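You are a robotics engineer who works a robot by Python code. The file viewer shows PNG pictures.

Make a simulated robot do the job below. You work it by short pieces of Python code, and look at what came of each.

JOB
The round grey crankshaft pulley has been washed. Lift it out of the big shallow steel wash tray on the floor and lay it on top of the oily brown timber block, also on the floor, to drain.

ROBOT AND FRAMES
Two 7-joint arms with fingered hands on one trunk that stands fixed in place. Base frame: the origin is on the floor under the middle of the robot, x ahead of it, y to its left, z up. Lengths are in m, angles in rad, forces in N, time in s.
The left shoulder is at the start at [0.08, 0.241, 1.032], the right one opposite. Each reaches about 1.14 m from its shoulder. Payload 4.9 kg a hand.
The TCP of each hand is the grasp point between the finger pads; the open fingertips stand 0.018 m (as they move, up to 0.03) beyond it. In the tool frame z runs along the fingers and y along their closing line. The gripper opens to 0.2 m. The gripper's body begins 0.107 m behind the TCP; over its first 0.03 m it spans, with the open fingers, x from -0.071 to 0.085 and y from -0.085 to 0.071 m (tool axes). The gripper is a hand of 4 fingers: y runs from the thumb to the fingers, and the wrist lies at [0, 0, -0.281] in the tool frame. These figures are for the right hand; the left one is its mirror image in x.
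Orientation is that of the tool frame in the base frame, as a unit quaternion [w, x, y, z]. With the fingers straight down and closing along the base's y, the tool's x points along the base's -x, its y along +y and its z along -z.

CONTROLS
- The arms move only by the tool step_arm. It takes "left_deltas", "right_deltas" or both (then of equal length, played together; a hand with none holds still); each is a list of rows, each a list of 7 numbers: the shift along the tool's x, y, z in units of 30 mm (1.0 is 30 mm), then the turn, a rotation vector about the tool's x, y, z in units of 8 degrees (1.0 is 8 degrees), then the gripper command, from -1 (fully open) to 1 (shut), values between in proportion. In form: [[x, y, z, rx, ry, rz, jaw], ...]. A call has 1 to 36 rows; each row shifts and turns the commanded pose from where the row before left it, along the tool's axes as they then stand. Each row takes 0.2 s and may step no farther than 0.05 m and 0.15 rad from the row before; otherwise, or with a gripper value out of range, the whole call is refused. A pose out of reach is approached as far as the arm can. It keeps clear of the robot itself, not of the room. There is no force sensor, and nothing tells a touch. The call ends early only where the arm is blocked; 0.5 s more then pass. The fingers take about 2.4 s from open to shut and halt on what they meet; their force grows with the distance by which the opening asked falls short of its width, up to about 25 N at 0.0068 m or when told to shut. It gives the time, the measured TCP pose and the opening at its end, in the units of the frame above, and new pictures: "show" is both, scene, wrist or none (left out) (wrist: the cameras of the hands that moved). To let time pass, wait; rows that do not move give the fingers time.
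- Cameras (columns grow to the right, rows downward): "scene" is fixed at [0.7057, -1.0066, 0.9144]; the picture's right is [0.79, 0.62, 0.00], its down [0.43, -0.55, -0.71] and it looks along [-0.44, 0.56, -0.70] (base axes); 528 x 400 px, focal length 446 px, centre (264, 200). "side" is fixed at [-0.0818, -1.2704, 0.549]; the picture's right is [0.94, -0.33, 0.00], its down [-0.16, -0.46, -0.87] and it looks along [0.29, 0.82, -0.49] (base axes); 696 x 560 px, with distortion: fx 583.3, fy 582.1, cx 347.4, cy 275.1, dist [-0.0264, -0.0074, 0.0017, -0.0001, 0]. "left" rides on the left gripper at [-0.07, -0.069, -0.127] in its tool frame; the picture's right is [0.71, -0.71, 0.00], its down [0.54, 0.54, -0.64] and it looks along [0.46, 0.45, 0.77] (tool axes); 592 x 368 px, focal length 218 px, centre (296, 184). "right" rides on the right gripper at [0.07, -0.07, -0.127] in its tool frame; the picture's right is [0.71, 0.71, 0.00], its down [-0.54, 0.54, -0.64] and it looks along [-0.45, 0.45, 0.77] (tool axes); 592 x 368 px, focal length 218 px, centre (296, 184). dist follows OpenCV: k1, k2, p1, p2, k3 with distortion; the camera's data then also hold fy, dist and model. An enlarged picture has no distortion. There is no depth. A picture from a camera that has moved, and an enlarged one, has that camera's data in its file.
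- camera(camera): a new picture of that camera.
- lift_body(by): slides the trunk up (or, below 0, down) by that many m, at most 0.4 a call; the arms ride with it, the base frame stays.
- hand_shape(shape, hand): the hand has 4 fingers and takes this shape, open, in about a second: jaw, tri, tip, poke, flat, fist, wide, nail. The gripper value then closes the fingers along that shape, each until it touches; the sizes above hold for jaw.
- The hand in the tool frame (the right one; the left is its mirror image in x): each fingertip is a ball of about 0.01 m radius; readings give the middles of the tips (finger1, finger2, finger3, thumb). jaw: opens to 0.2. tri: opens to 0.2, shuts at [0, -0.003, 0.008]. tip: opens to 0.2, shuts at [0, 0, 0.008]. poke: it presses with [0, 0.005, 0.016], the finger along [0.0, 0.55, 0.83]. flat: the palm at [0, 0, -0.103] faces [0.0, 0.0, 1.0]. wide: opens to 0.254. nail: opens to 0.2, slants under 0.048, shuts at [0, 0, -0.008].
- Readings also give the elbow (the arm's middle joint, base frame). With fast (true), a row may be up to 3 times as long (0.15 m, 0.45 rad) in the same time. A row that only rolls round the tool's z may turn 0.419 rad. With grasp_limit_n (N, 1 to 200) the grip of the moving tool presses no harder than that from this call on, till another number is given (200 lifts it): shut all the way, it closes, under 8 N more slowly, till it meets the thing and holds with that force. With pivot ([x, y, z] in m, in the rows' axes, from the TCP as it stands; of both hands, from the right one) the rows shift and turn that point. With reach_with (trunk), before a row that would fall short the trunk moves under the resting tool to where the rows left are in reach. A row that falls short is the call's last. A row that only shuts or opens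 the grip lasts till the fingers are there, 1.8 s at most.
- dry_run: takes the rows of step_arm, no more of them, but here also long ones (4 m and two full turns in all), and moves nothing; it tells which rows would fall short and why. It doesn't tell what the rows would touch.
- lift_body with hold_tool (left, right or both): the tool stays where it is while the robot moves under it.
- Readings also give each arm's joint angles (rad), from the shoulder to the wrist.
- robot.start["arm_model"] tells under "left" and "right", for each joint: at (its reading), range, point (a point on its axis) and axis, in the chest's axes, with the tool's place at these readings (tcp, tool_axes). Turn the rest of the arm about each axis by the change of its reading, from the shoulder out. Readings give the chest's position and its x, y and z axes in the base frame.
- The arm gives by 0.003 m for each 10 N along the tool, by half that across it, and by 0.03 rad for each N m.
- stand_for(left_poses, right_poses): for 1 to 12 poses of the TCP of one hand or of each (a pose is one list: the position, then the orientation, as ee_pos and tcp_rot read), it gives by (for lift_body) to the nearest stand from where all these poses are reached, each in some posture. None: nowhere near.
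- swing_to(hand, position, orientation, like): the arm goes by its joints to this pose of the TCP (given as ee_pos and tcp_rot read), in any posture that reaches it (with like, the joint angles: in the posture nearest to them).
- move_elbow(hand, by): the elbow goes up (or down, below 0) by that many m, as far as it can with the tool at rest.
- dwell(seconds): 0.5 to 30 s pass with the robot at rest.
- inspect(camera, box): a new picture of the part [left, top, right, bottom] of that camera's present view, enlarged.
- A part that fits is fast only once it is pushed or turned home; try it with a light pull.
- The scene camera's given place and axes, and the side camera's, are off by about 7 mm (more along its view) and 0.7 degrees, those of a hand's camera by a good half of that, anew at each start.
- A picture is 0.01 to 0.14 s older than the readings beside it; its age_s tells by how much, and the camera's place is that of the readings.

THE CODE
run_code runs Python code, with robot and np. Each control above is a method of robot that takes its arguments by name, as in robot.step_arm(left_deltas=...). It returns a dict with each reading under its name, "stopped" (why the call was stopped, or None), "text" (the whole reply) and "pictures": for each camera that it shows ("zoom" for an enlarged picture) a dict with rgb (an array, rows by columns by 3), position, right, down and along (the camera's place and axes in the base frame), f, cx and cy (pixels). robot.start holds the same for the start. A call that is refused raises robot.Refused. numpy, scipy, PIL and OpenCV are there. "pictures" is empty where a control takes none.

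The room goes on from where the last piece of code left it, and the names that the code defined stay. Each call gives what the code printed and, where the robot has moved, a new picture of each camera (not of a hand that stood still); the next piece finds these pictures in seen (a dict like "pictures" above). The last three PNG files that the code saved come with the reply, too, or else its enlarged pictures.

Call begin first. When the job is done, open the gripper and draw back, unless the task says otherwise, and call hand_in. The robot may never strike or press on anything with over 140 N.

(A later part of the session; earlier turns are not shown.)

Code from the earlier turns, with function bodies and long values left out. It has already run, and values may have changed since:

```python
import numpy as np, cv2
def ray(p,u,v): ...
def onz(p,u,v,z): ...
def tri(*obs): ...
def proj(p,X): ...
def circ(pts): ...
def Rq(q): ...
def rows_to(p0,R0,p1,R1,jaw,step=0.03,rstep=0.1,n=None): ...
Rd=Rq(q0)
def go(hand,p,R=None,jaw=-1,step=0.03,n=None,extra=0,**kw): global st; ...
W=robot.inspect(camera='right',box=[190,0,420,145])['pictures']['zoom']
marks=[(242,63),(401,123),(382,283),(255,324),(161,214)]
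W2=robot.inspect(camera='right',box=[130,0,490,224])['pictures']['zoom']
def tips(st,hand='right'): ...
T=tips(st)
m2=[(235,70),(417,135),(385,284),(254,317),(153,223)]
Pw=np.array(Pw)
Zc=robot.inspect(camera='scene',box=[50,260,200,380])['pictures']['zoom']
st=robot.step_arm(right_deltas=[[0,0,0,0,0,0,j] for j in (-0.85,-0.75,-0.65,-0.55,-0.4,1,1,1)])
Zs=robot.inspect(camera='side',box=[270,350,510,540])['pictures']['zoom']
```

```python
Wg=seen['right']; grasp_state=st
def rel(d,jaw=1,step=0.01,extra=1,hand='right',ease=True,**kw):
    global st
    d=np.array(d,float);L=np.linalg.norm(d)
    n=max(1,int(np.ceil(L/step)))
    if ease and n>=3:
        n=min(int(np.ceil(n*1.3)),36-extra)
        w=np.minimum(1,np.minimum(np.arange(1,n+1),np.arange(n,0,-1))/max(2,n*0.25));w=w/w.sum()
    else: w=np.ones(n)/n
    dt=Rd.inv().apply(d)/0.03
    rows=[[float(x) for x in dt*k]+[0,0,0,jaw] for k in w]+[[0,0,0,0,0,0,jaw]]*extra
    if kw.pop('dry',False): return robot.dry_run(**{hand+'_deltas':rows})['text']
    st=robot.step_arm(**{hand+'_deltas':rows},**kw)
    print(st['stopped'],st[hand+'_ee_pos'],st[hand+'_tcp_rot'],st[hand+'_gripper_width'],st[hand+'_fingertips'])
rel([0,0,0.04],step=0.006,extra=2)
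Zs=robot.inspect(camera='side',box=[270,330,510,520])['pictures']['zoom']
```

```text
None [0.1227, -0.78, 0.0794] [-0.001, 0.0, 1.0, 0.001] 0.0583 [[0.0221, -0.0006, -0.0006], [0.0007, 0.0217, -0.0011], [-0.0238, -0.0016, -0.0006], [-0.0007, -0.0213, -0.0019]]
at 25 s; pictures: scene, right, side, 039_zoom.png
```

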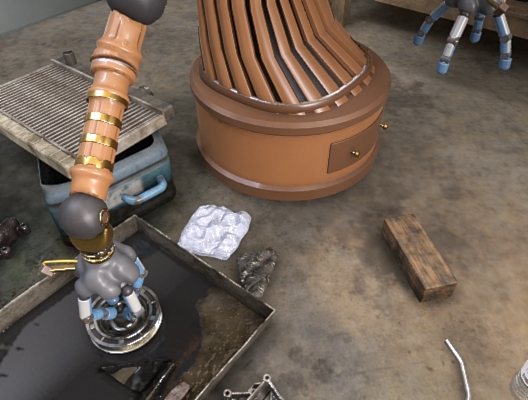

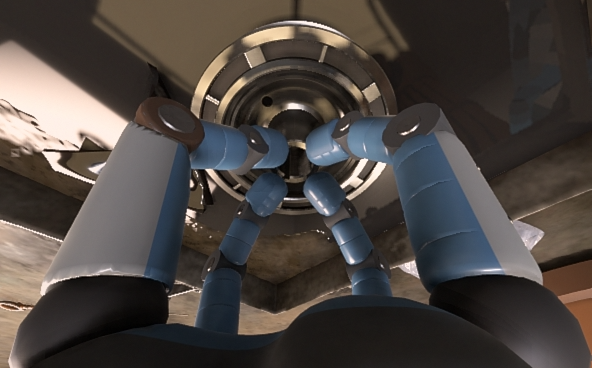

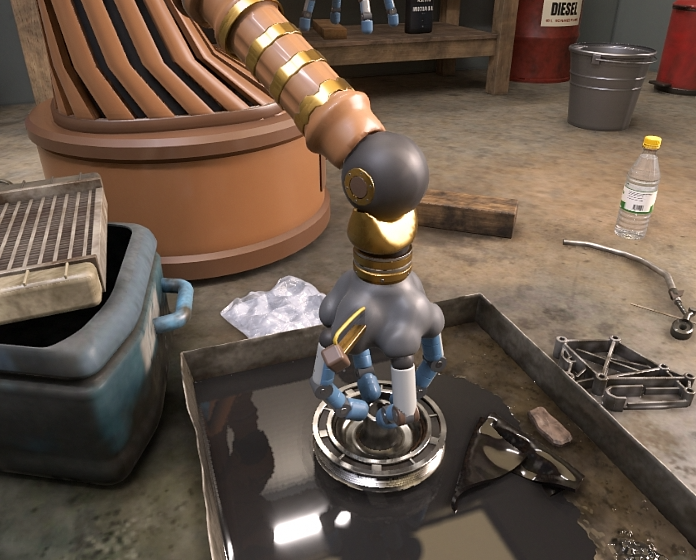

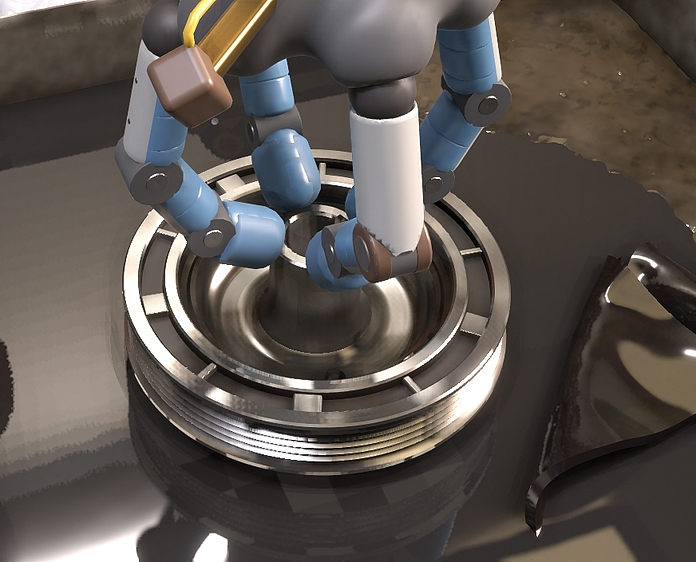

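```python
st=robot.step_arm(right_deltas=[[0,0,0,0,0,0,-1]]*3)
print(st['right_ee_pos'],st['right_tcp_rot'],st['right_gripper_width'],st['right_fingertips'])
W3=robot.inspect(camera='right',box=[130,0,490,224])['pictures']['zoom']
Zs=robot.inspect(camera='side',box=[300,410,400,500])['pictures']['zoom']
Zs2=robot.inspect(camera='side',box=[370,410,470,500])['pictures']['zoom']
```

```text
[0.1217, -0.7804, 0.0772] [-0.002, 0.0, 1.0, 0.001] 0.1989 [[0.1097, 0.0002, 0.0085], [0.0003, 0.1089, 0.0075], [-0.1097, -0.0001, 0.0082], [-0.0003, -0.1091, 0.0075]]
at 26 s; pictures: scene, right, side, 042_zoom.png, 043_zoom.png, 044_zoom.png
```

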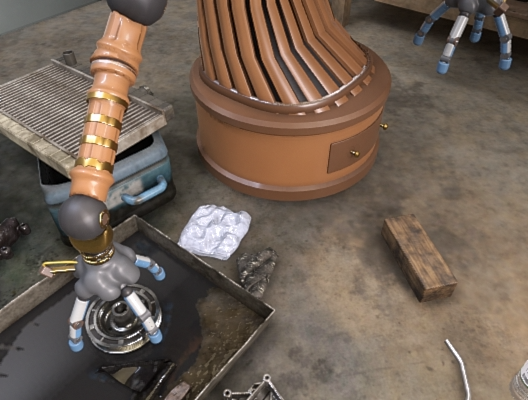

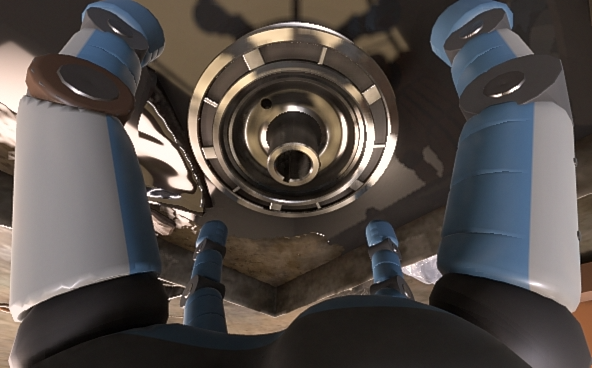

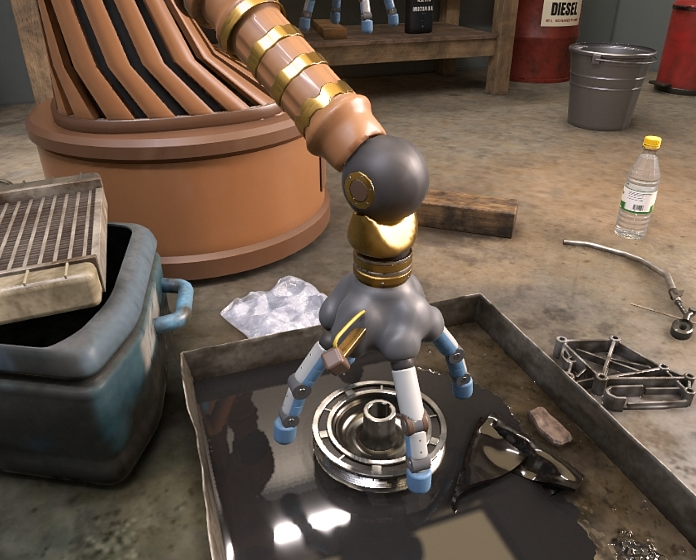

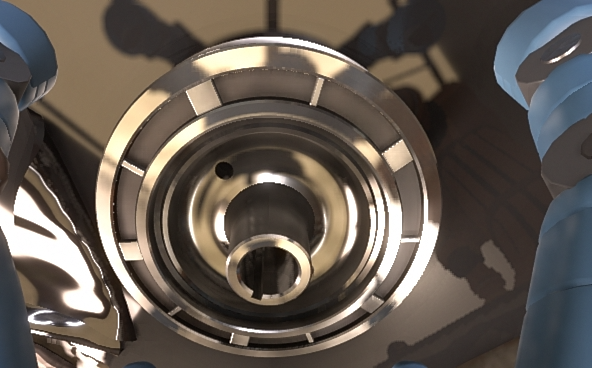

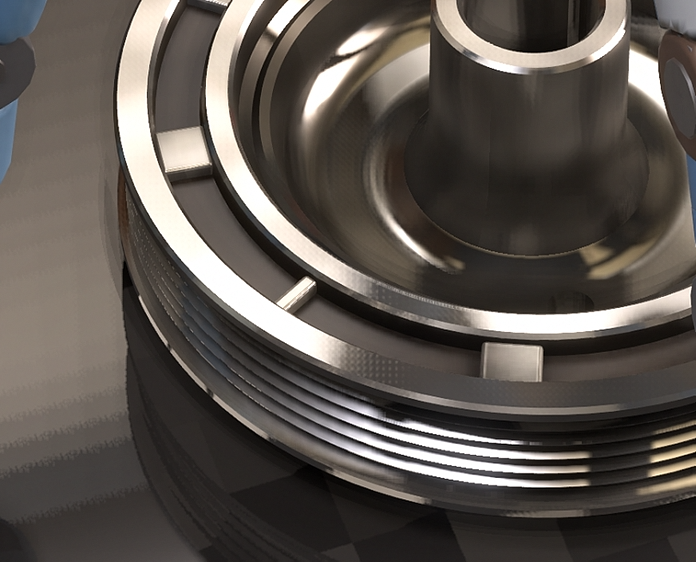

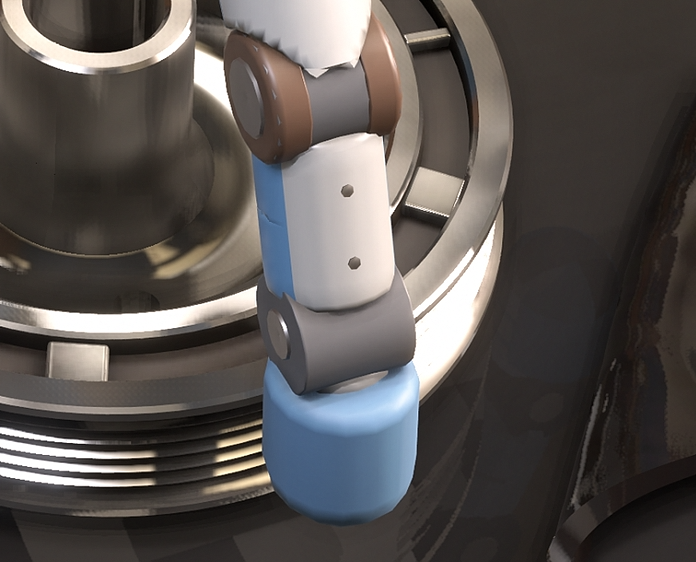

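```python
m3=[(203,97),(396,155),(372,303),(239,339),(129,251)]
for z in (0.046,0.05): print(z,circ([onz(W3,*a,z) for a in m3])[:2])
rel([-0.001,-0.002,-0.041],jaw=-1,step=0.008)
def rd(tag=''):
    f=np.array(st['right_fingertips'])
    print(tag,'t',st['time_s'],st['right_ee_pos'],st['right_tcp_rot'],'w',st['right_gripper_width'],'r',np.hypot(f[:,0],f[:,1]),'z',f[:,2])
for j in (-0.7,-0.6,-0.5,-0.4):
    st=robot.step_arm(right_deltas=[[0,0,0,0,0,0,j]]*3);rd(j)
st=robot.dwell(seconds=2);rd('dwell')
Zs=robot.inspect(camera='side',box=[270,350,510,540])['pictures']['zoom']
```

```text
0.046 (array([ 0.1216, -0.7842]), np.float64(0.07062632572119491))
0.05 (array([ 0.1199, -0.7858]), np.float64(0.06883150168762042))
None [0.1216, -0.7825, 0.0342] [-0.002, 0.0, 1.0, 0.001] 0.1989 [[0.1097, 0.0002, 0.0085], [0.0003, 0.1089, 0.0075], [-0.1097, -0.0001, 0.0082], [0.0002, -0.1096, 0.0077]]
-0.7 t 30.4 [0.1214, -0.7828, 0.0343] [-0.002, 0.0, 1.0, 0.001] w 0.1693 r [0.0946 0.0947 0.0958 0.0957] z [0.0075 0.0084 0.0092 0.0078]
-0.6 t 31.9 [0.1215, -0.7828, 0.0342] [-0.002, 0.0, 1.0, 0.001] w 0.1594 r [0.0905 0.0906 0.0909 0.0904] z [0.0082 0.0082 0.0079 0.0082]
-0.5 t 33.4 [0.1218, -0.7825, 0.0344] [-0.003, 0.0, 1.0, 0.001] w 0.1527 r [0.0842 0.0861 0.0893 0.0868] z [0.0091 0.0076 0.0072 0.0087]
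-0.4 t 34.1 [0.1217, -0.7827, 0.0344] [-0.003, 0.0, 1.0, 0.001] w 0.1525 r [0.0823 0.0861 0.0878 0.0862] z [0.0088 0.0076 0.0081 0.0089]
dwell t 36.1 [0.1217, -0.7826, 0.0344] [-0.003, 0.0, 1.0, 0.001] w 0.1523 r [0.0823 0.0861 0.0878 0.0862] z [0.0088 0.0076 0.0081 0.0089]
at 36 s; pictures: scene, right, side, 052_zoom.png
```

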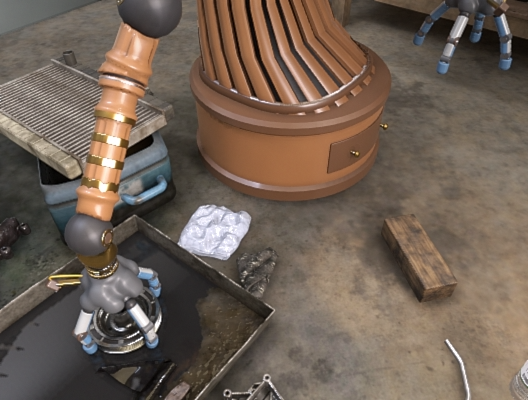

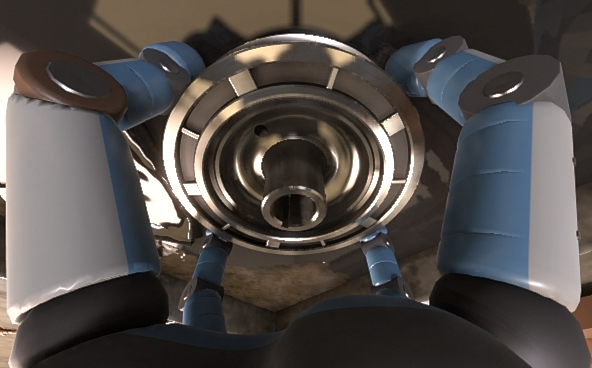

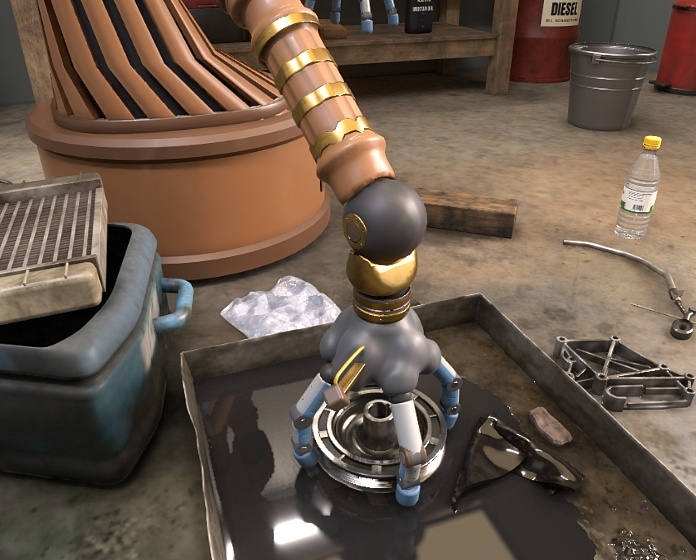

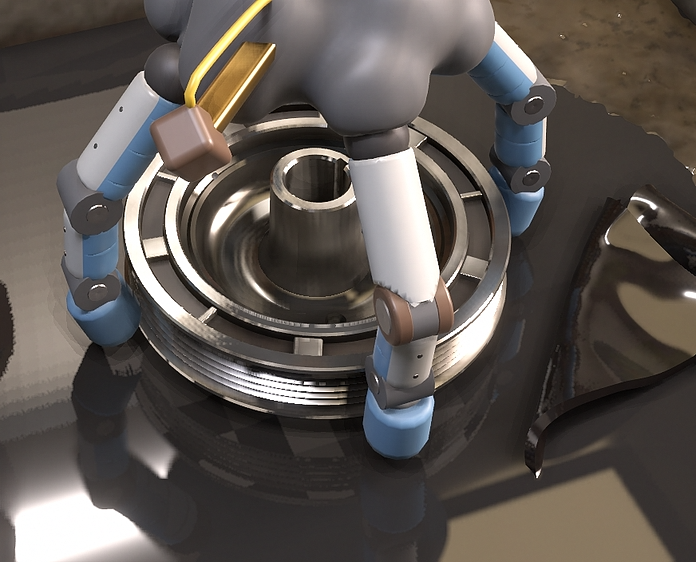

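```python
box=[270,350,510,540]
ref=Zs['rgb'].copy()
def track(im,c,h=22):
    g=lambda a:cv2.cvtColor(a,cv2.COLOR_RGB2GRAY).astype(np.float32)
    t=g(ref)[c[1]-h:c[1]+h,c[0]-h:c[0]+h]
    x0,y0=max(0,c[0]-h-20),max(0,c[1]-h-60)
    r=cv2.matchTemplate(g(im)[y0:c[1]+h+15,x0:c[0]+h+20],t,cv2.TM_CCOEFF_NORMED)
    _,m,_,l=cv2.minMaxLoc(r)
    return (l[0]+x0+h-c[0],l[1]+y0+h-c[1],round(m,2))
J=-0.4
for i in range(5):
    st=robot.step_arm(right_deltas=[[0,0,-0.002/0.03,0,0,0,J],[0,0,0,0,0,0,J]]);rd(i)
    Zs=robot.inspect(camera='side',box=box)['pictures']['zoom']
    print('   ',track(Zs['rgb'],(308,347)),track(Zs['rgb'],(155,247)),track(Zs['rgb'],(474,267)),track(Zs['rgb'],(300,185)))
```

```text
0 t 36.7 [0.1205, -0.782, 0.0344] [-0.002, 0.001, 1.0, 0.001] w 0.1519 r [0.0832 0.0851 0.0878 0.0862] z [0.0092 0.0084 0.0081 0.0089]
    (0, 0, 1.0) (0, 0, 1.0) (0, 0, 1.0) (0, 0, 1.0)
1 t 37.1 [0.1207, -0.782, 0.0375] [-0.002, 0.001, 1.0, 0.001] w 0.1519 r [0.0832 0.0851 0.0878 0.0862] z [0.0092 0.0084 0.0081 0.0089]
    (0, 0, 1.0) (0, 0, 1.0) (0, 0, 1.0) (0, 0, 1.0)
2 t 37.6 [0.1209, -0.781, 0.0373] [-0.003, 0.001, 1.0, 0.001] w 0.1518 r [0.0832 0.0851 0.0878 0.0865] z [0.0092 0.0084 0.0081 0.0088]
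    (0, 0, 0.92) (0, 0, 0.97) (0, -1, 0.9) (0, 0, 0.97)
3 t 38.1 [0.1221, -0.781, 0.0386] [-0.002, 0.002, 1.0, 0.001] w 0.1518 r [0.0832 0.0846 0.0878 0.0865] z [0.0092 0.0086 0.0081 0.0088]
    (0, 0, 0.89) (0, 0, 0.98) (0, -1, 0.91) (0, 0, 0.96)
4 t 38.7 [0.1212, -0.7815, 0.0421] [-0.003, 0.002, 1.0, 0.001] w 0.1518 r [0.0832 0.0846 0.0878 0.0865] z [0.0092 0.0086 0.0081 0.0088]
    (0, 0, 0.89) (-1, 0, 0.96) (-1, -1, 0.9) (-1, 0, 0.95)
at 39 s; pictures: scene, right, side, 059_zoom.png, 061_zoom.png, 063_zoom.png
```

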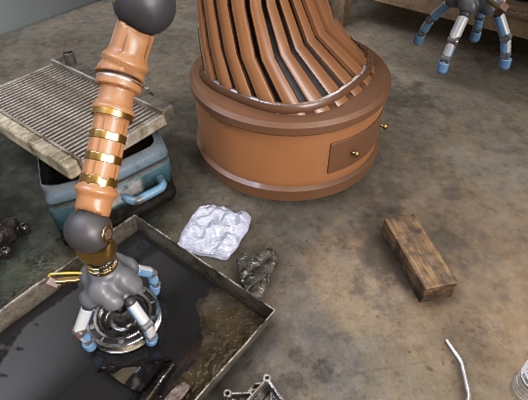

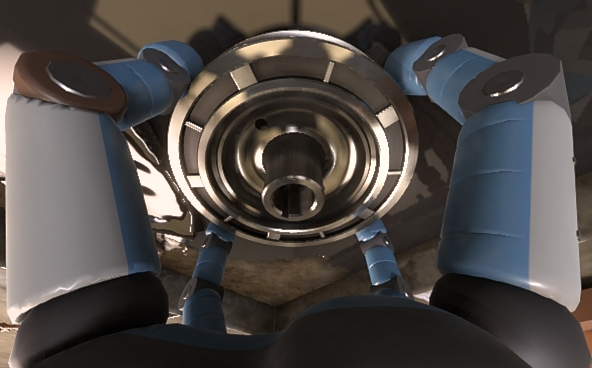

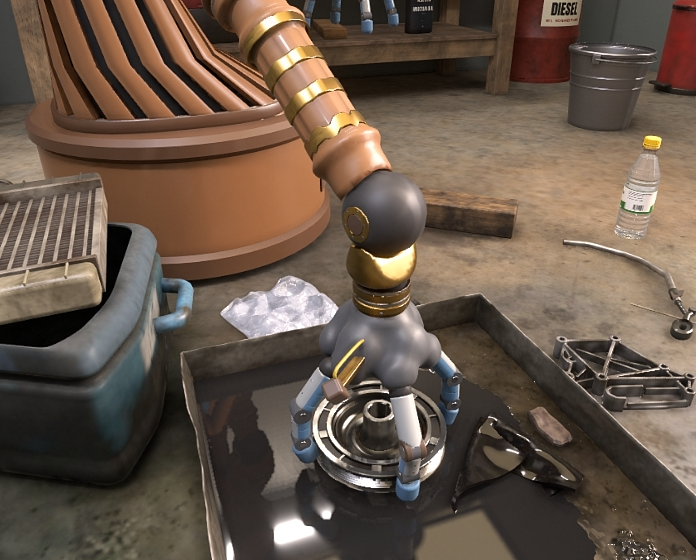

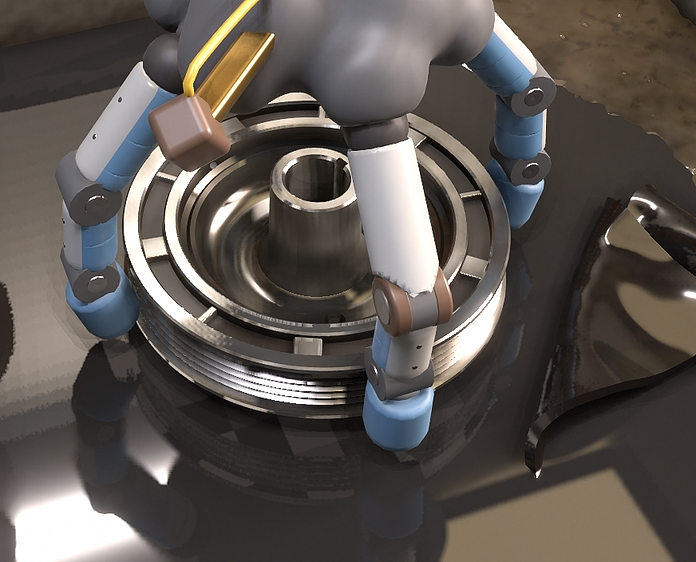

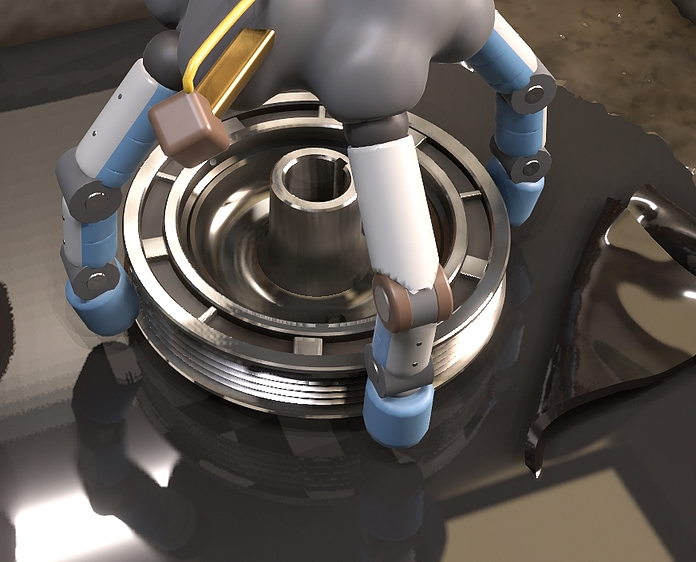

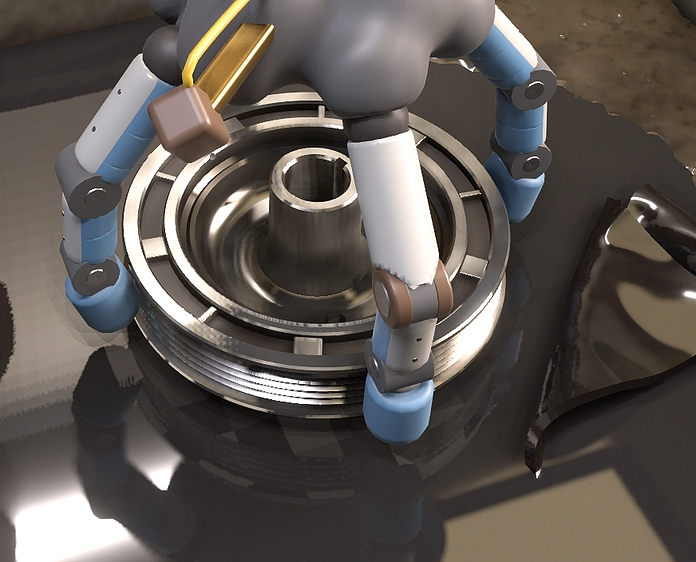

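```python
st=robot.dwell(seconds=1);rd('dw')
J=-0.25
st=robot.step_arm(right_deltas=[[0,0,0,0,0,0,J]]*4);rd('J')
for i in range(5):
    st=robot.step_arm(right_deltas=[[0,0,-0.002/0.03,0,0,0,J]]+[[0,0,0,0,0,0,J]]*3);rd(i)
    Zs=robot.inspect(camera='side',box=box)['pictures']['zoom']
    tr=[track(Zs['rgb'],c) for c in [(308,347),(155,247),(474,267),(300,185)]];print('   ',tr)
    if tr[3][1]<-5: break
```

```text
dw t 39.7 [0.1212, -0.7815, 0.0421] [-0.002, 0.002, 1.0, 0.001] w 0.1518 r [0.0832 0.0846 0.0878 0.0865] z [0.0092 0.0086 0.0081 0.0088]
J t 40.7 [0.1213, -0.7814, 0.0422] [-0.002, 0.002, 1.0, 0.001] w 0.1517 r [0.0836 0.0846 0.0878 0.0865] z [0.0084 0.0086 0.0081 0.0088]
0 t 41.6 [0.121, -0.7812, 0.0436] [-0.002, 0.001, 1.0, 0.001] w 0.1517 r [0.0836 0.0847 0.0876 0.0865] z [0.0084 0.0083 0.0079 0.0088]
    [(0, 0, 0.88), (-1, 1, 0.97), (-1, -1, 0.89), (-2, -1, 0.94)]
1 t 42.5 [0.1201, -0.7822, 0.0461] [-0.002, 0.002, 1.0, 0.001] w 0.1517 r [0.0836 0.0847 0.0876 0.0865] z [0.0084 0.0083 0.0079 0.0088]
    [(0, 0, 0.88), (-1, 1, 0.97), (-1, -1, 0.88), (-2, -1, 0.94)]
2 t 43.4 [0.1217, -0.7832, 0.0482] [-0.002, 0.001, 1.0, 0.001] w 0.1518 r [0.0846 0.0847 0.0876 0.0865] z [0.0083 0.0083 0.0079 0.0088]
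    [(0, 0, 0.9), (-1, 1, 0.98), (-1, -1, 0.86), (-1, 0, 0.94)]
3 t 44.3 [0.123, -0.7825, 0.0501] [-0.003, 0.001, 1.0, 0.001] w 0.1518 r [0.0846 0.0851 0.0876 0.0865] z [0.0083 0.0077 0.0079 0.0088]
    [(1, 0, 0.94), (-1, 0, 0.96), (0, -1, 0.83), (-1, 0, 0.96)]
4 t 45.2 [0.1211, -0.7814, 0.0517] [-0.002, 0.0, 1.0, 0.001] w 0.1517 r [0.0846 0.0851 0.0876 0.0856] z [0.0083 0.0077 0.0079 0.0089]
    [(3, 0, 0.91), (1, 1, 0.96), (2, -1, 0.79), (1, 0, 0.95)]
at 45 s; pictures: scene, right, side, 072_zoom.png, 074_zoom.png, 076_zoom.png
```

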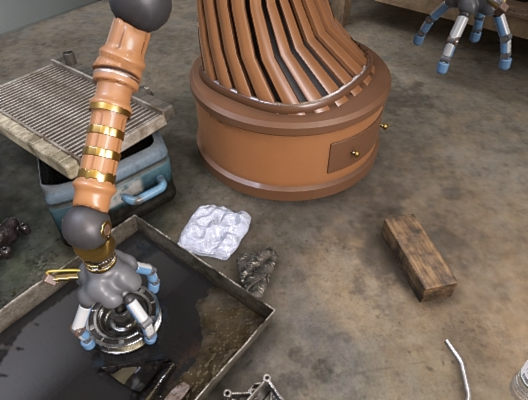

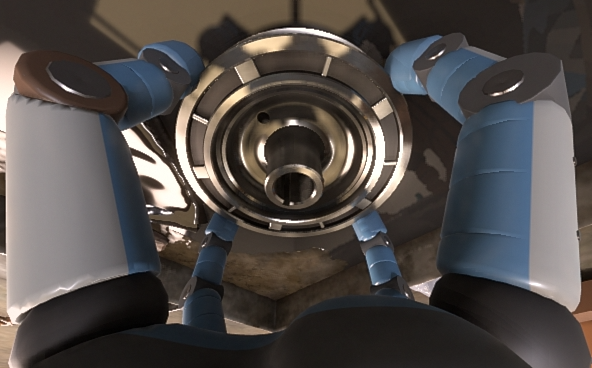

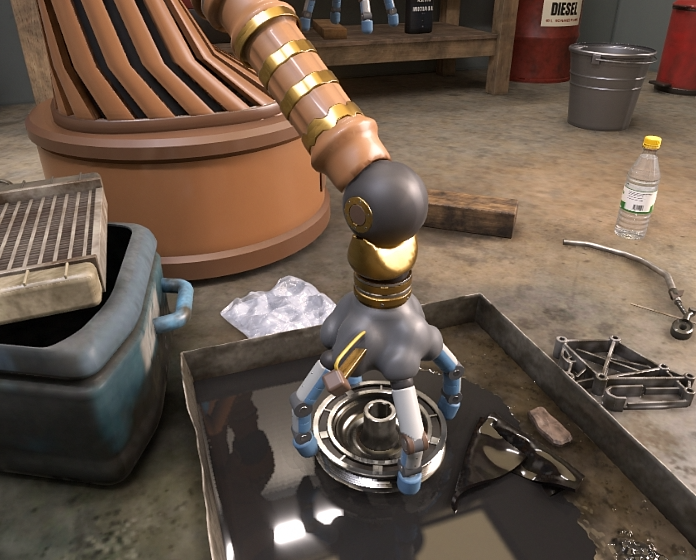

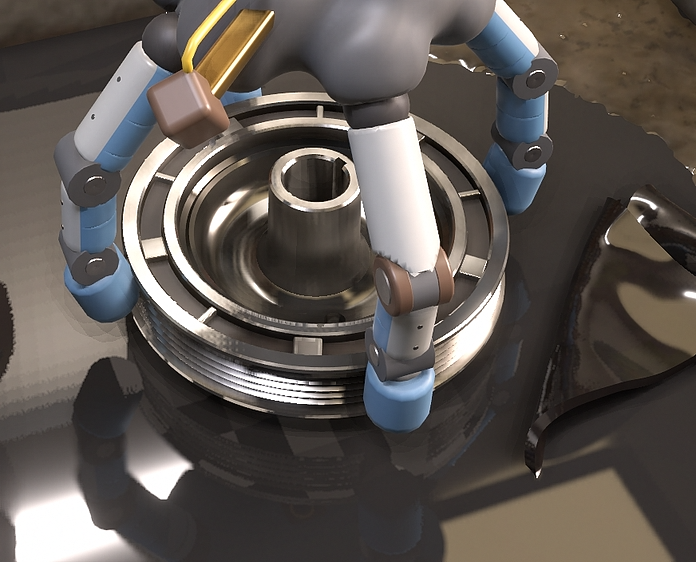

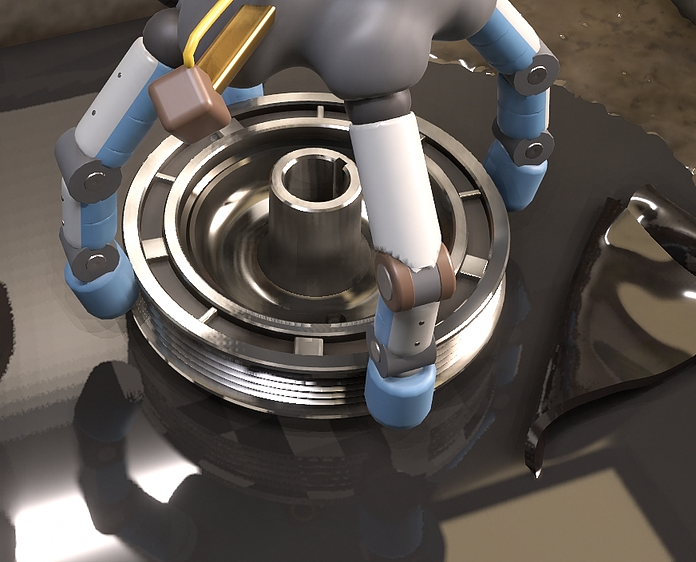

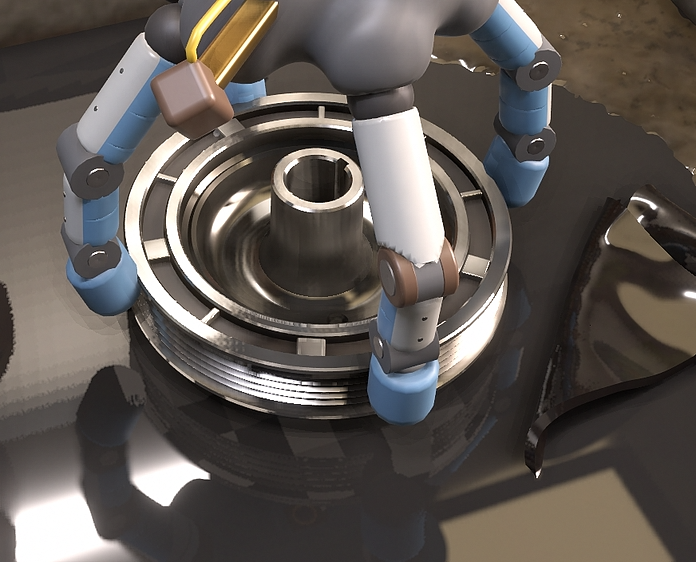

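```python
st=robot.step_arm(right_deltas=[[0,0,0,0,0,0,-0.9]]*3);rd('open')
rel([0,0,0.05],jaw=-0.9,step=0.01)
st=robot.step_arm(right_deltas=[[0,0,0,0,0,0,0.4]]*3);rd('hubopen')
Zs=robot.inspect(camera='side',box=[270,310,510,500])['pictures']['zoom']
W4=robot.inspect(camera='right',box=[130,0,490,224])['pictures']['zoom']
```

```text
open t 47.2 [0.1221, -0.7818, 0.0542] [-0.002, 0.0, 1.0, 0.001] w 0.1897 r [0.1035 0.1051 0.105  0.1052] z [0.0086 0.0082 0.0078 0.0083]
None [0.1214, -0.7853, 0.1044] [-0.002, 0.0, 1.0, 0.001] 0.1897 [[0.1035, -0.0002, 0.0086], [0.0004, 0.1051, 0.0082], [-0.105, 0.0001, 0.0078], [0.0006, -0.1052, 0.0083]]
hubopen t 52.0 [0.1213, -0.7853, 0.1044] [-0.002, 0.0, 1.0, 0.001] w 0.0595 r [0.0379 0.0376 0.0394 0.0389] z [0.008  0.0083 0.0082 0.0079]
at 52 s; pictures: scene, right, side, 081_zoom.png, 082_zoom.png
```

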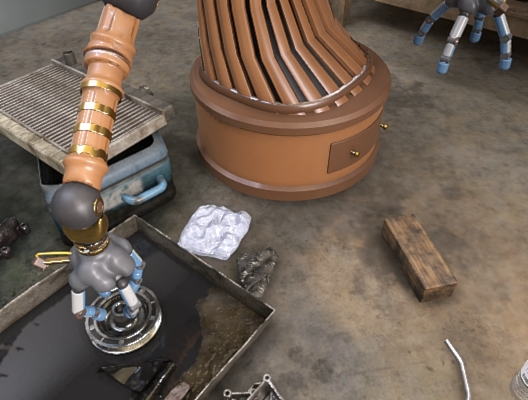

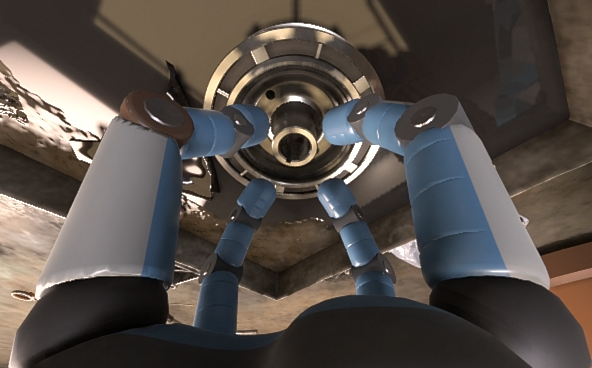

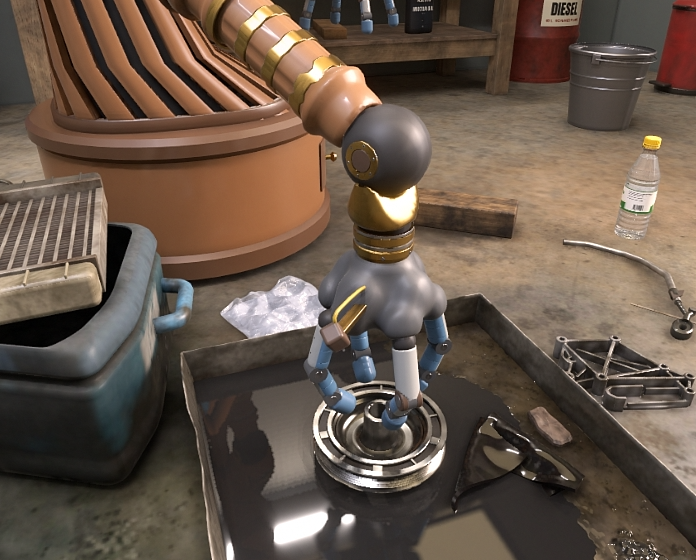

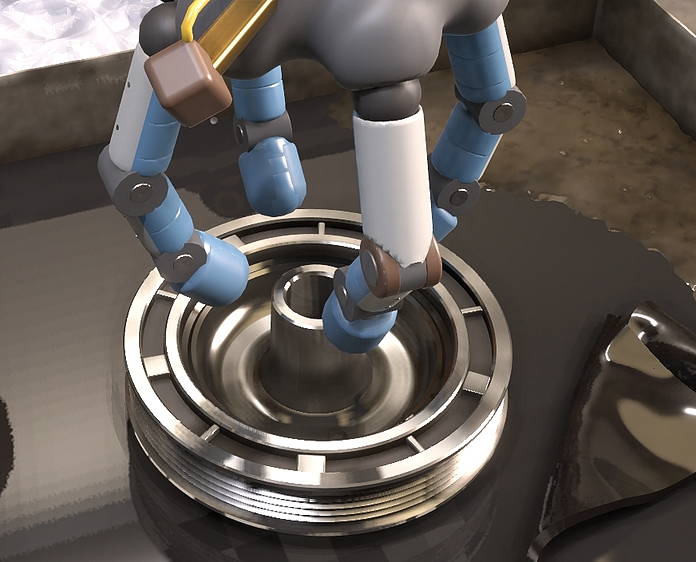

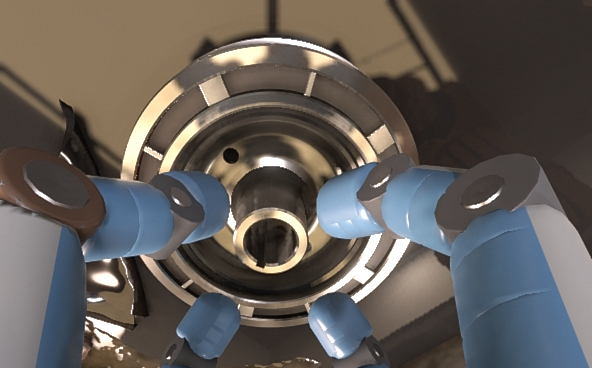

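```python
hc=onz(W4,271,240,0.073);print(hc)
p=np.array(st['right_ee_pos'])
rel([0.121-p[0],-0.784-p[1],0.062-p[2]],jaw=0.4,step=0.008,extra=2);rd('down')
for j in (0.55,0.62,0.7,1):
    st=robot.step_arm(right_deltas=[[0,0,0,0,0,0,j]]*3);rd(j)
Zs=robot.inspect(camera='side',box=box)['pictures']['zoom'];ref=Zs['rgb'].copy()
J=1
for i in range(4):
    st=robot.step_arm(right_deltas=[[0,0,-0.0025/0.03,0,0,0,J]]+[[0,0,0,0,0,0,J]]*3);rd(i)
    Zs=robot.inspect(camera='side',box=box)['pictures']['zoom']
    tr=[track(Zs['rgb'],c) for c in [(311,347),(157,247),(476,267)]];print('   ',tr)
```

```text
[ 0.1179 -0.7872  0.073 ]
None [0.1226, -0.7804, 0.0623] [-0.002, 0.0, 1.0, 0.001] 0.0597 [[0.0391, -0.0001, 0.008], [0.0001, 0.0389, 0.0081], [-0.0402, -0.0006, 0.0086], [-0.0004, -0.0401, 0.0076]]
down t 54.5 [0.1226, -0.7804, 0.0623] [-0.002, 0.0, 1.0, 0.001] w 0.0597 r [0.0391 0.0389 0.0402 0.0401] z [0.008  0.0081 0.0086 0.0076]
0.55 t 56.0 [0.1226, -0.7805, 0.0624] [-0.002, 0.0, 1.0, 0.001] w 0.0449 r [0.0313 0.0321 0.0337 0.0319] z [0.0082 0.0081 0.0075 0.0083]
0.62 t 57.5 [0.1231, -0.7807, 0.0625] [-0.001, 0.0, 1.0, 0.0] w 0.0411 r [0.0237 0.0232 0.0279 0.0273] z [0.005  0.0058 0.0064 0.0073]
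0.7 t 58.2 [0.1228, -0.7808, 0.0621] [-0.001, 0.0, 1.0, 0.0] w 0.0408 r [0.0231 0.0238 0.0278 0.0264] z [0.0048 0.0043 0.0064 0.0059]
1 t 59.0 [0.1228, -0.7808, 0.0621] [-0.001, 0.0, 1.0, 0.0] w 0.0413 r [0.0231 0.0238 0.0278 0.0264] z [0.0048 0.0043 0.0064 0.0059]
0 t 59.9 [0.1228, -0.7807, 0.0626] [-0.001, 0.0, 1.0, 0.001] w 0.0413 r [0.0231 0.0238 0.0278 0.0264] z [0.0048 0.0043 0.0064 0.0059]
    [(0, 0, 0.99), (0, 0, 1.0), (0, 0, 1.0)]
1 t 60.8 [0.1221, -0.7821, 0.0649] [-0.001, 0.0, 1.0, 0.001] w 0.0413 r [0.0227 0.0238 0.0278 0.0264] z [0.0051 0.0043 0.0064 0.0059]
    [(0, 0, 0.89), (0, 0, 1.0), (0, 0, 1.0)]
2 t 61.7 [0.1214, -0.7821, 0.0678] [-0.002, 0.003, 1.0, 0.001] w 0.0413 r [0.0227 0.0238 0.0278 0.0264] z [0.0051 0.0043 0.0064 0.0059]
    [(0, 0, 0.81), (0, 0, 1.0), (0, 0, 0.99)]
3 t 63.0 [0.1225, -0.7811, 0.0699] [-0.002, 0.002, 1.0, 0.001] w 0.0402 r [0.0227 0.0238 0.0277 0.0272] z [0.0051 0.004  0.0056 0.0068]
    [(0, 0, 0.76), (0, 0, 1.0), (0, 0, 0.99)]
at 63 s; pictures: scene, right, side, 093_zoom.png, 095_zoom.png, 097_zoom.png
```

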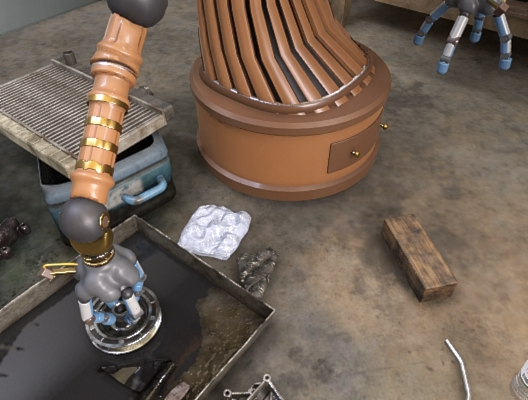

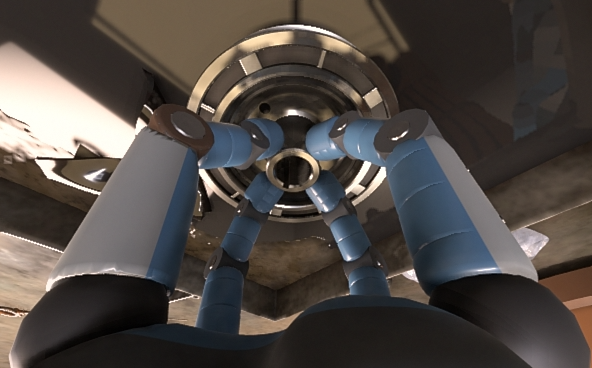

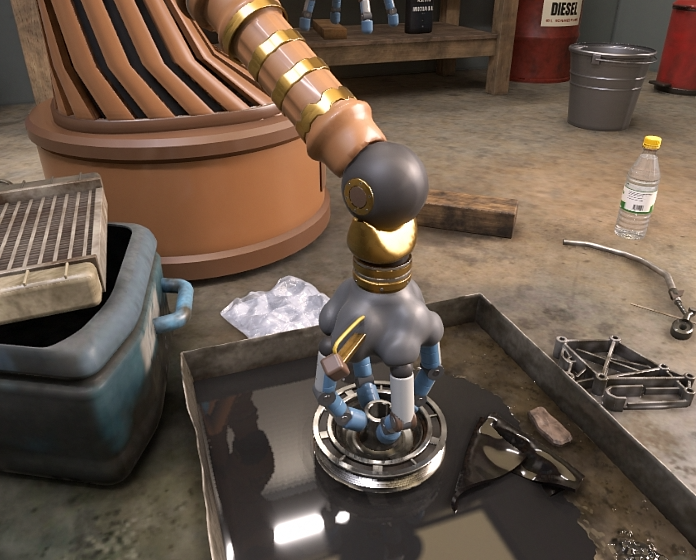

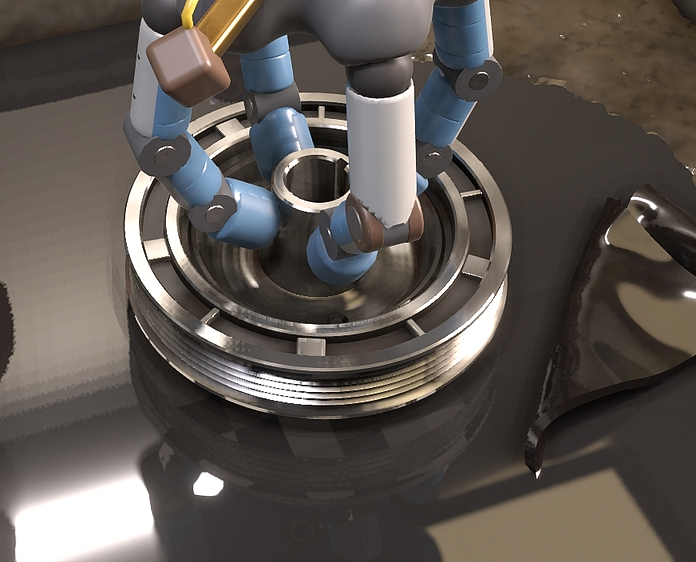

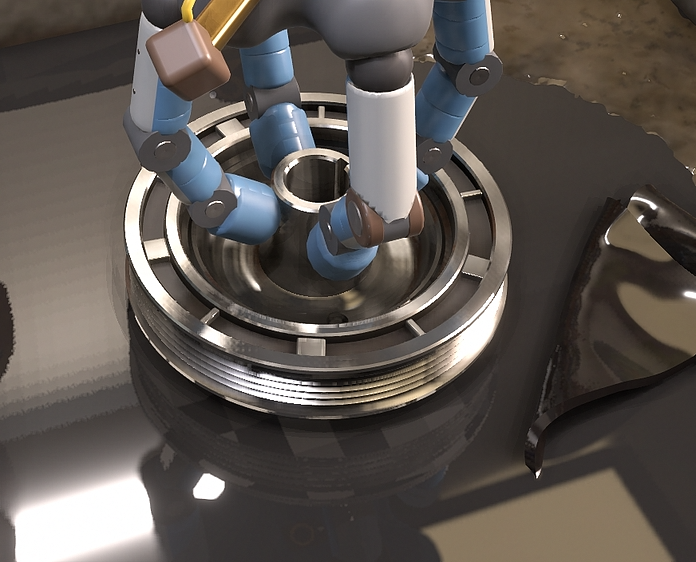

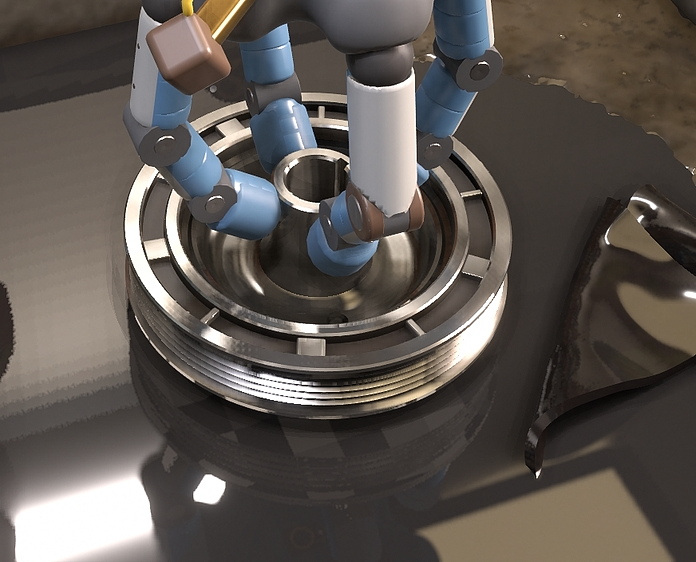

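```python
st=robot.step_arm(right_deltas=[[0,0,0,0,0,0,0.42]]*3);rd('open')
rel([-0.001,-0.002,-0.013],jaw=0.42,step=0.006,extra=2);rd('down')
st=robot.step_arm(right_deltas=[[0,0,0,0,0,0,1]]*6,grasp_limit_n=200);rd('shut');print(st['text'])
st=robot.dwell(seconds=3);rd('dw')
Zs=robot.inspect(camera='side',box=box)['pictures']['zoom'];ref=Zs['rgb'].copy()
J=1
for i in range(2):
    st=robot.step_arm(right_deltas=[[0,0,-0.0025/0.03,0,0,0,J]]*2+[[0,0,0,0,0,0,J]]*3);rd(i)
    Zs=robot.inspect(camera='side',box=box)['pictures']['zoom']
    tr=[track(Zs['rgb'],c) for c in [(311,347),(157,247),(476,267)]];print('   ',tr)
```

```text
open t 64.5 [0.1227, -0.7828, 0.0717] [-0.003, 0.0, 1.0, 0.0] w 0.058 r [0.0384 0.0379 0.0374 0.0378] z [0.0084 0.0076 0.0084 0.0082]
None [0.1205, -0.7819, 0.0586] [-0.003, 0.0, 1.0, 0.001] 0.0578 [[0.0358, -0.0002, 0.0074], [0.0003, 0.0379, 0.0076], [-0.0374, 0.0001, 0.0084], [0.0001, -0.0378, 0.0082]]
down t 66.2 [0.1205, -0.7819, 0.0586] [-0.003, 0.0, 1.0, 0.001] w 0.0578 r [0.0358 0.0379 0.0374 0.0378] z [0.0074 0.0076 0.0084 0.0082]
shut t 68.5 [0.1189, -0.7837, 0.0579] [-0.003, -0.001, 1.0, 0.001] w 0.0337 r [0.0198 0.0237 0.0303 0.0245] z [0.0073 0.0075 0.0067 0.0072]
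time_s: 68.5
left_ee_pos: [0.421, 0.1515, 0.4003]
left_tcp_rot: [0.001, -0.001, 1.0, 0.0]
left_gripper_width: 0.1999
left_shape: jaw
left_fingertips: [[-0.1103, -0.0006, 0.0081], [0.0001, 0.11, 0.0086], [0.1106, -0.0001, 0.0082], [-0.0001, -0.1095, 0.0079]]
left_joint angles: [-1.133, -0.255, 0.744, 2.206, 0.19, -2.005, 2.059]
left_elbow: [0.0697, 0.3299, 0.5407]
right_ee_pos: [0.1189, -0.7837, 0.0579]
right_tcp_rot: [-0.003, -0.001, 1.0, 0.001]
right_gripper_width: 0.0337
right_shape: jaw
right_fingertips: [[0.0198, 0.0006, 0.0073], [0.0025, 0.0236, 0.0075], [-0.0303, -0.0005, 0.0067], [-0.0002, -0.0245, 0.0072]]
right_joint angles: [-1.145, -0.618, 1.641, 0.656, 0.824, -0.902, -2.674]
right_elbow: [0.0106, -0.4966, 0.6149]
right joints allow a turn about the tool's z of: [5.934, -0.349]
trunk travel left (down, up): [0.0, 0.84]
chest position: [0.0008, -0.0009, 0.9824]
chest axes: [[1.0, -0.0002, -0.0012], [0.0002, 1.0, 0.0021], [0.0012, -0.0021, 1.0]]
dw t 71.5 [0.1204, -0.7827, 0.0593] [-0.002, -0.003, 1.0, 0.001] w 0.0338 r [0.0181 0.0238 0.0311 0.0245] z [0.0065 0.0067 0.0078 0.0072]
0 t 73.0 [0.1212, -0.785, 0.0649] [-0.002, 0.001, 1.0, 0.001] w 0.0281 r [0.0124 0.0071 0.0122 0.0077] z [ 0.003   0.0007 -0.0019 -0.0017]
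    [(-20, -46, 0.25), (1, -60, 0.44), (-2, 12, 0.19)]
1 t 74.6 [0.1205, -0.7851, 0.0699] [-0.001, 0.0, 1.0, -0.001] w 0.0 r [0.0121 0.0105 0.0157 0.0095] z [0.0094 0.0101 0.0082 0.0086]
    [(-20, -42, 0.22), (10, -25, 0.41), (-9, -9, 0.11)]
at 75 s; pictures: scene, right, side, 103_zoom.png, 105_zoom.png, 107_zoom.png
```

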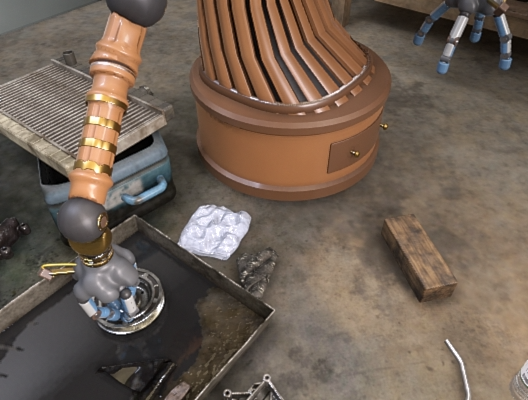

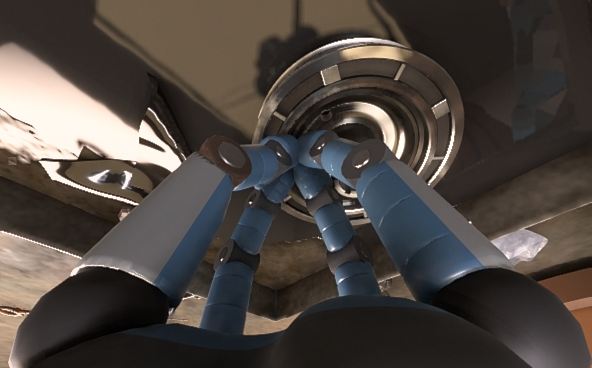

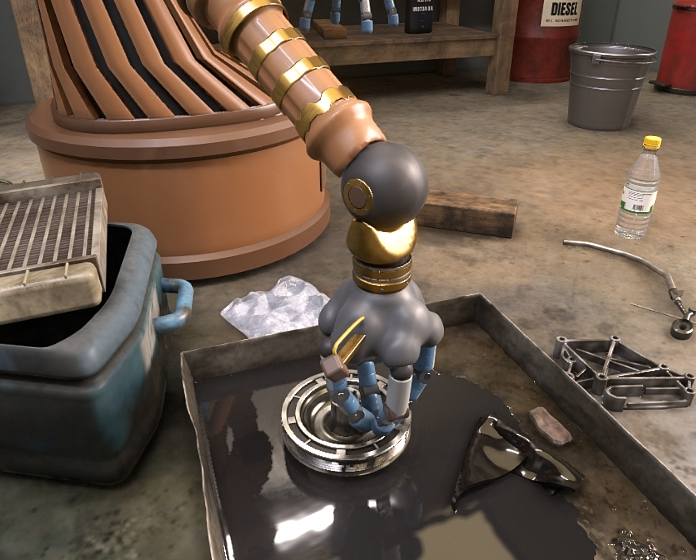

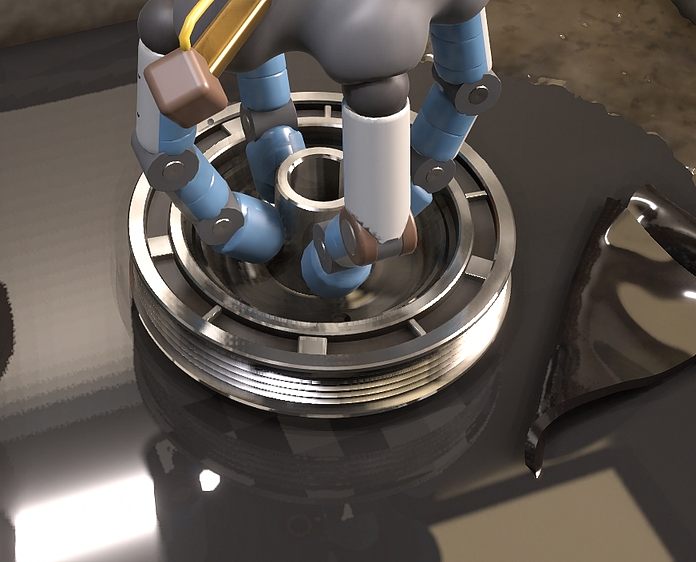

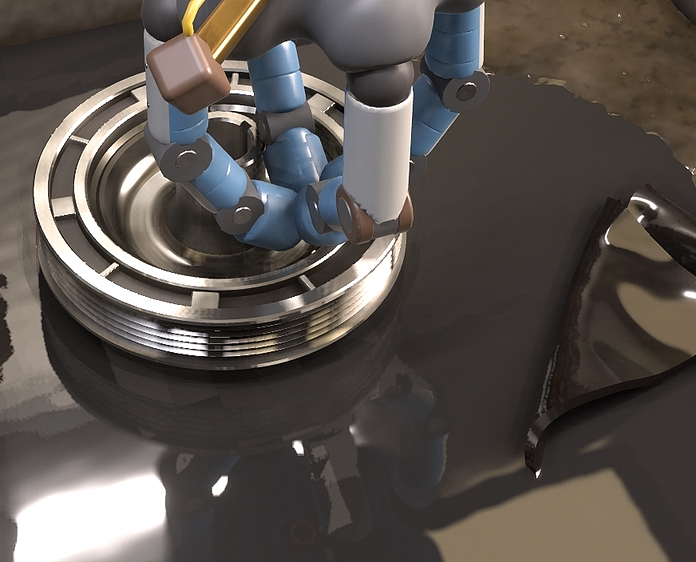

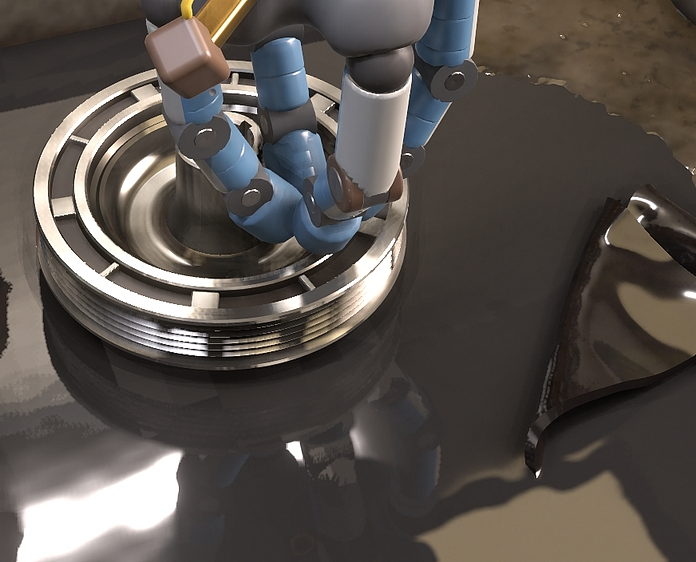

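```python
rel([0,0,0.045],jaw=1,step=0.008);
st=robot.step_arm(right_deltas=[[0,0,0,0,0,0,-1]]*4);rd('open')
p=np.array(st['right_ee_pos'])
rel([0.08-p[0],-0.745-p[1],0.10-p[2]],jaw=-1,step=0.01,extra=2);rd()
W5=robot.inspect(camera='right',box=[130,0,490,224])['pictures']['zoom']
```

```text
None [0.1196, -0.7836, 0.1125] [-0.002, 0.0, 1.0, -0.001] 0.0 [[0.0099, 0.0016, 0.0108], [-0.0002, 0.0091, 0.0095], [-0.0108, -0.0006, 0.01], [-0.0001, -0.0066, 0.0095]]
open t 78.6 [0.1196, -0.7838, 0.1124] [-0.002, 0.0, 1.0, 0.001] w 0.199 r [0.1092 0.11   0.1097 0.1101] z [0.0083 0.0082 0.0079 0.0075]
None [0.0811, -0.7449, 0.1012] [-0.002, 0.0, 1.0, 0.0] 0.199 [[0.1092, 0.0, 0.0083], [0.0005, 0.11, 0.0082], [-0.1097, 0.0006, 0.0079], [-0.0003, -0.1101, 0.0075]]
 t 80.7 [0.0811, -0.7449, 0.1012] [-0.002, 0.0, 1.0, 0.0] w 0.199 r [0.1092 0.11   0.1097 0.1101] z [0.0083 0.0082 0.0079 0.0075]
at 81 s; pictures: scene, right, side, 112_zoom.png
```

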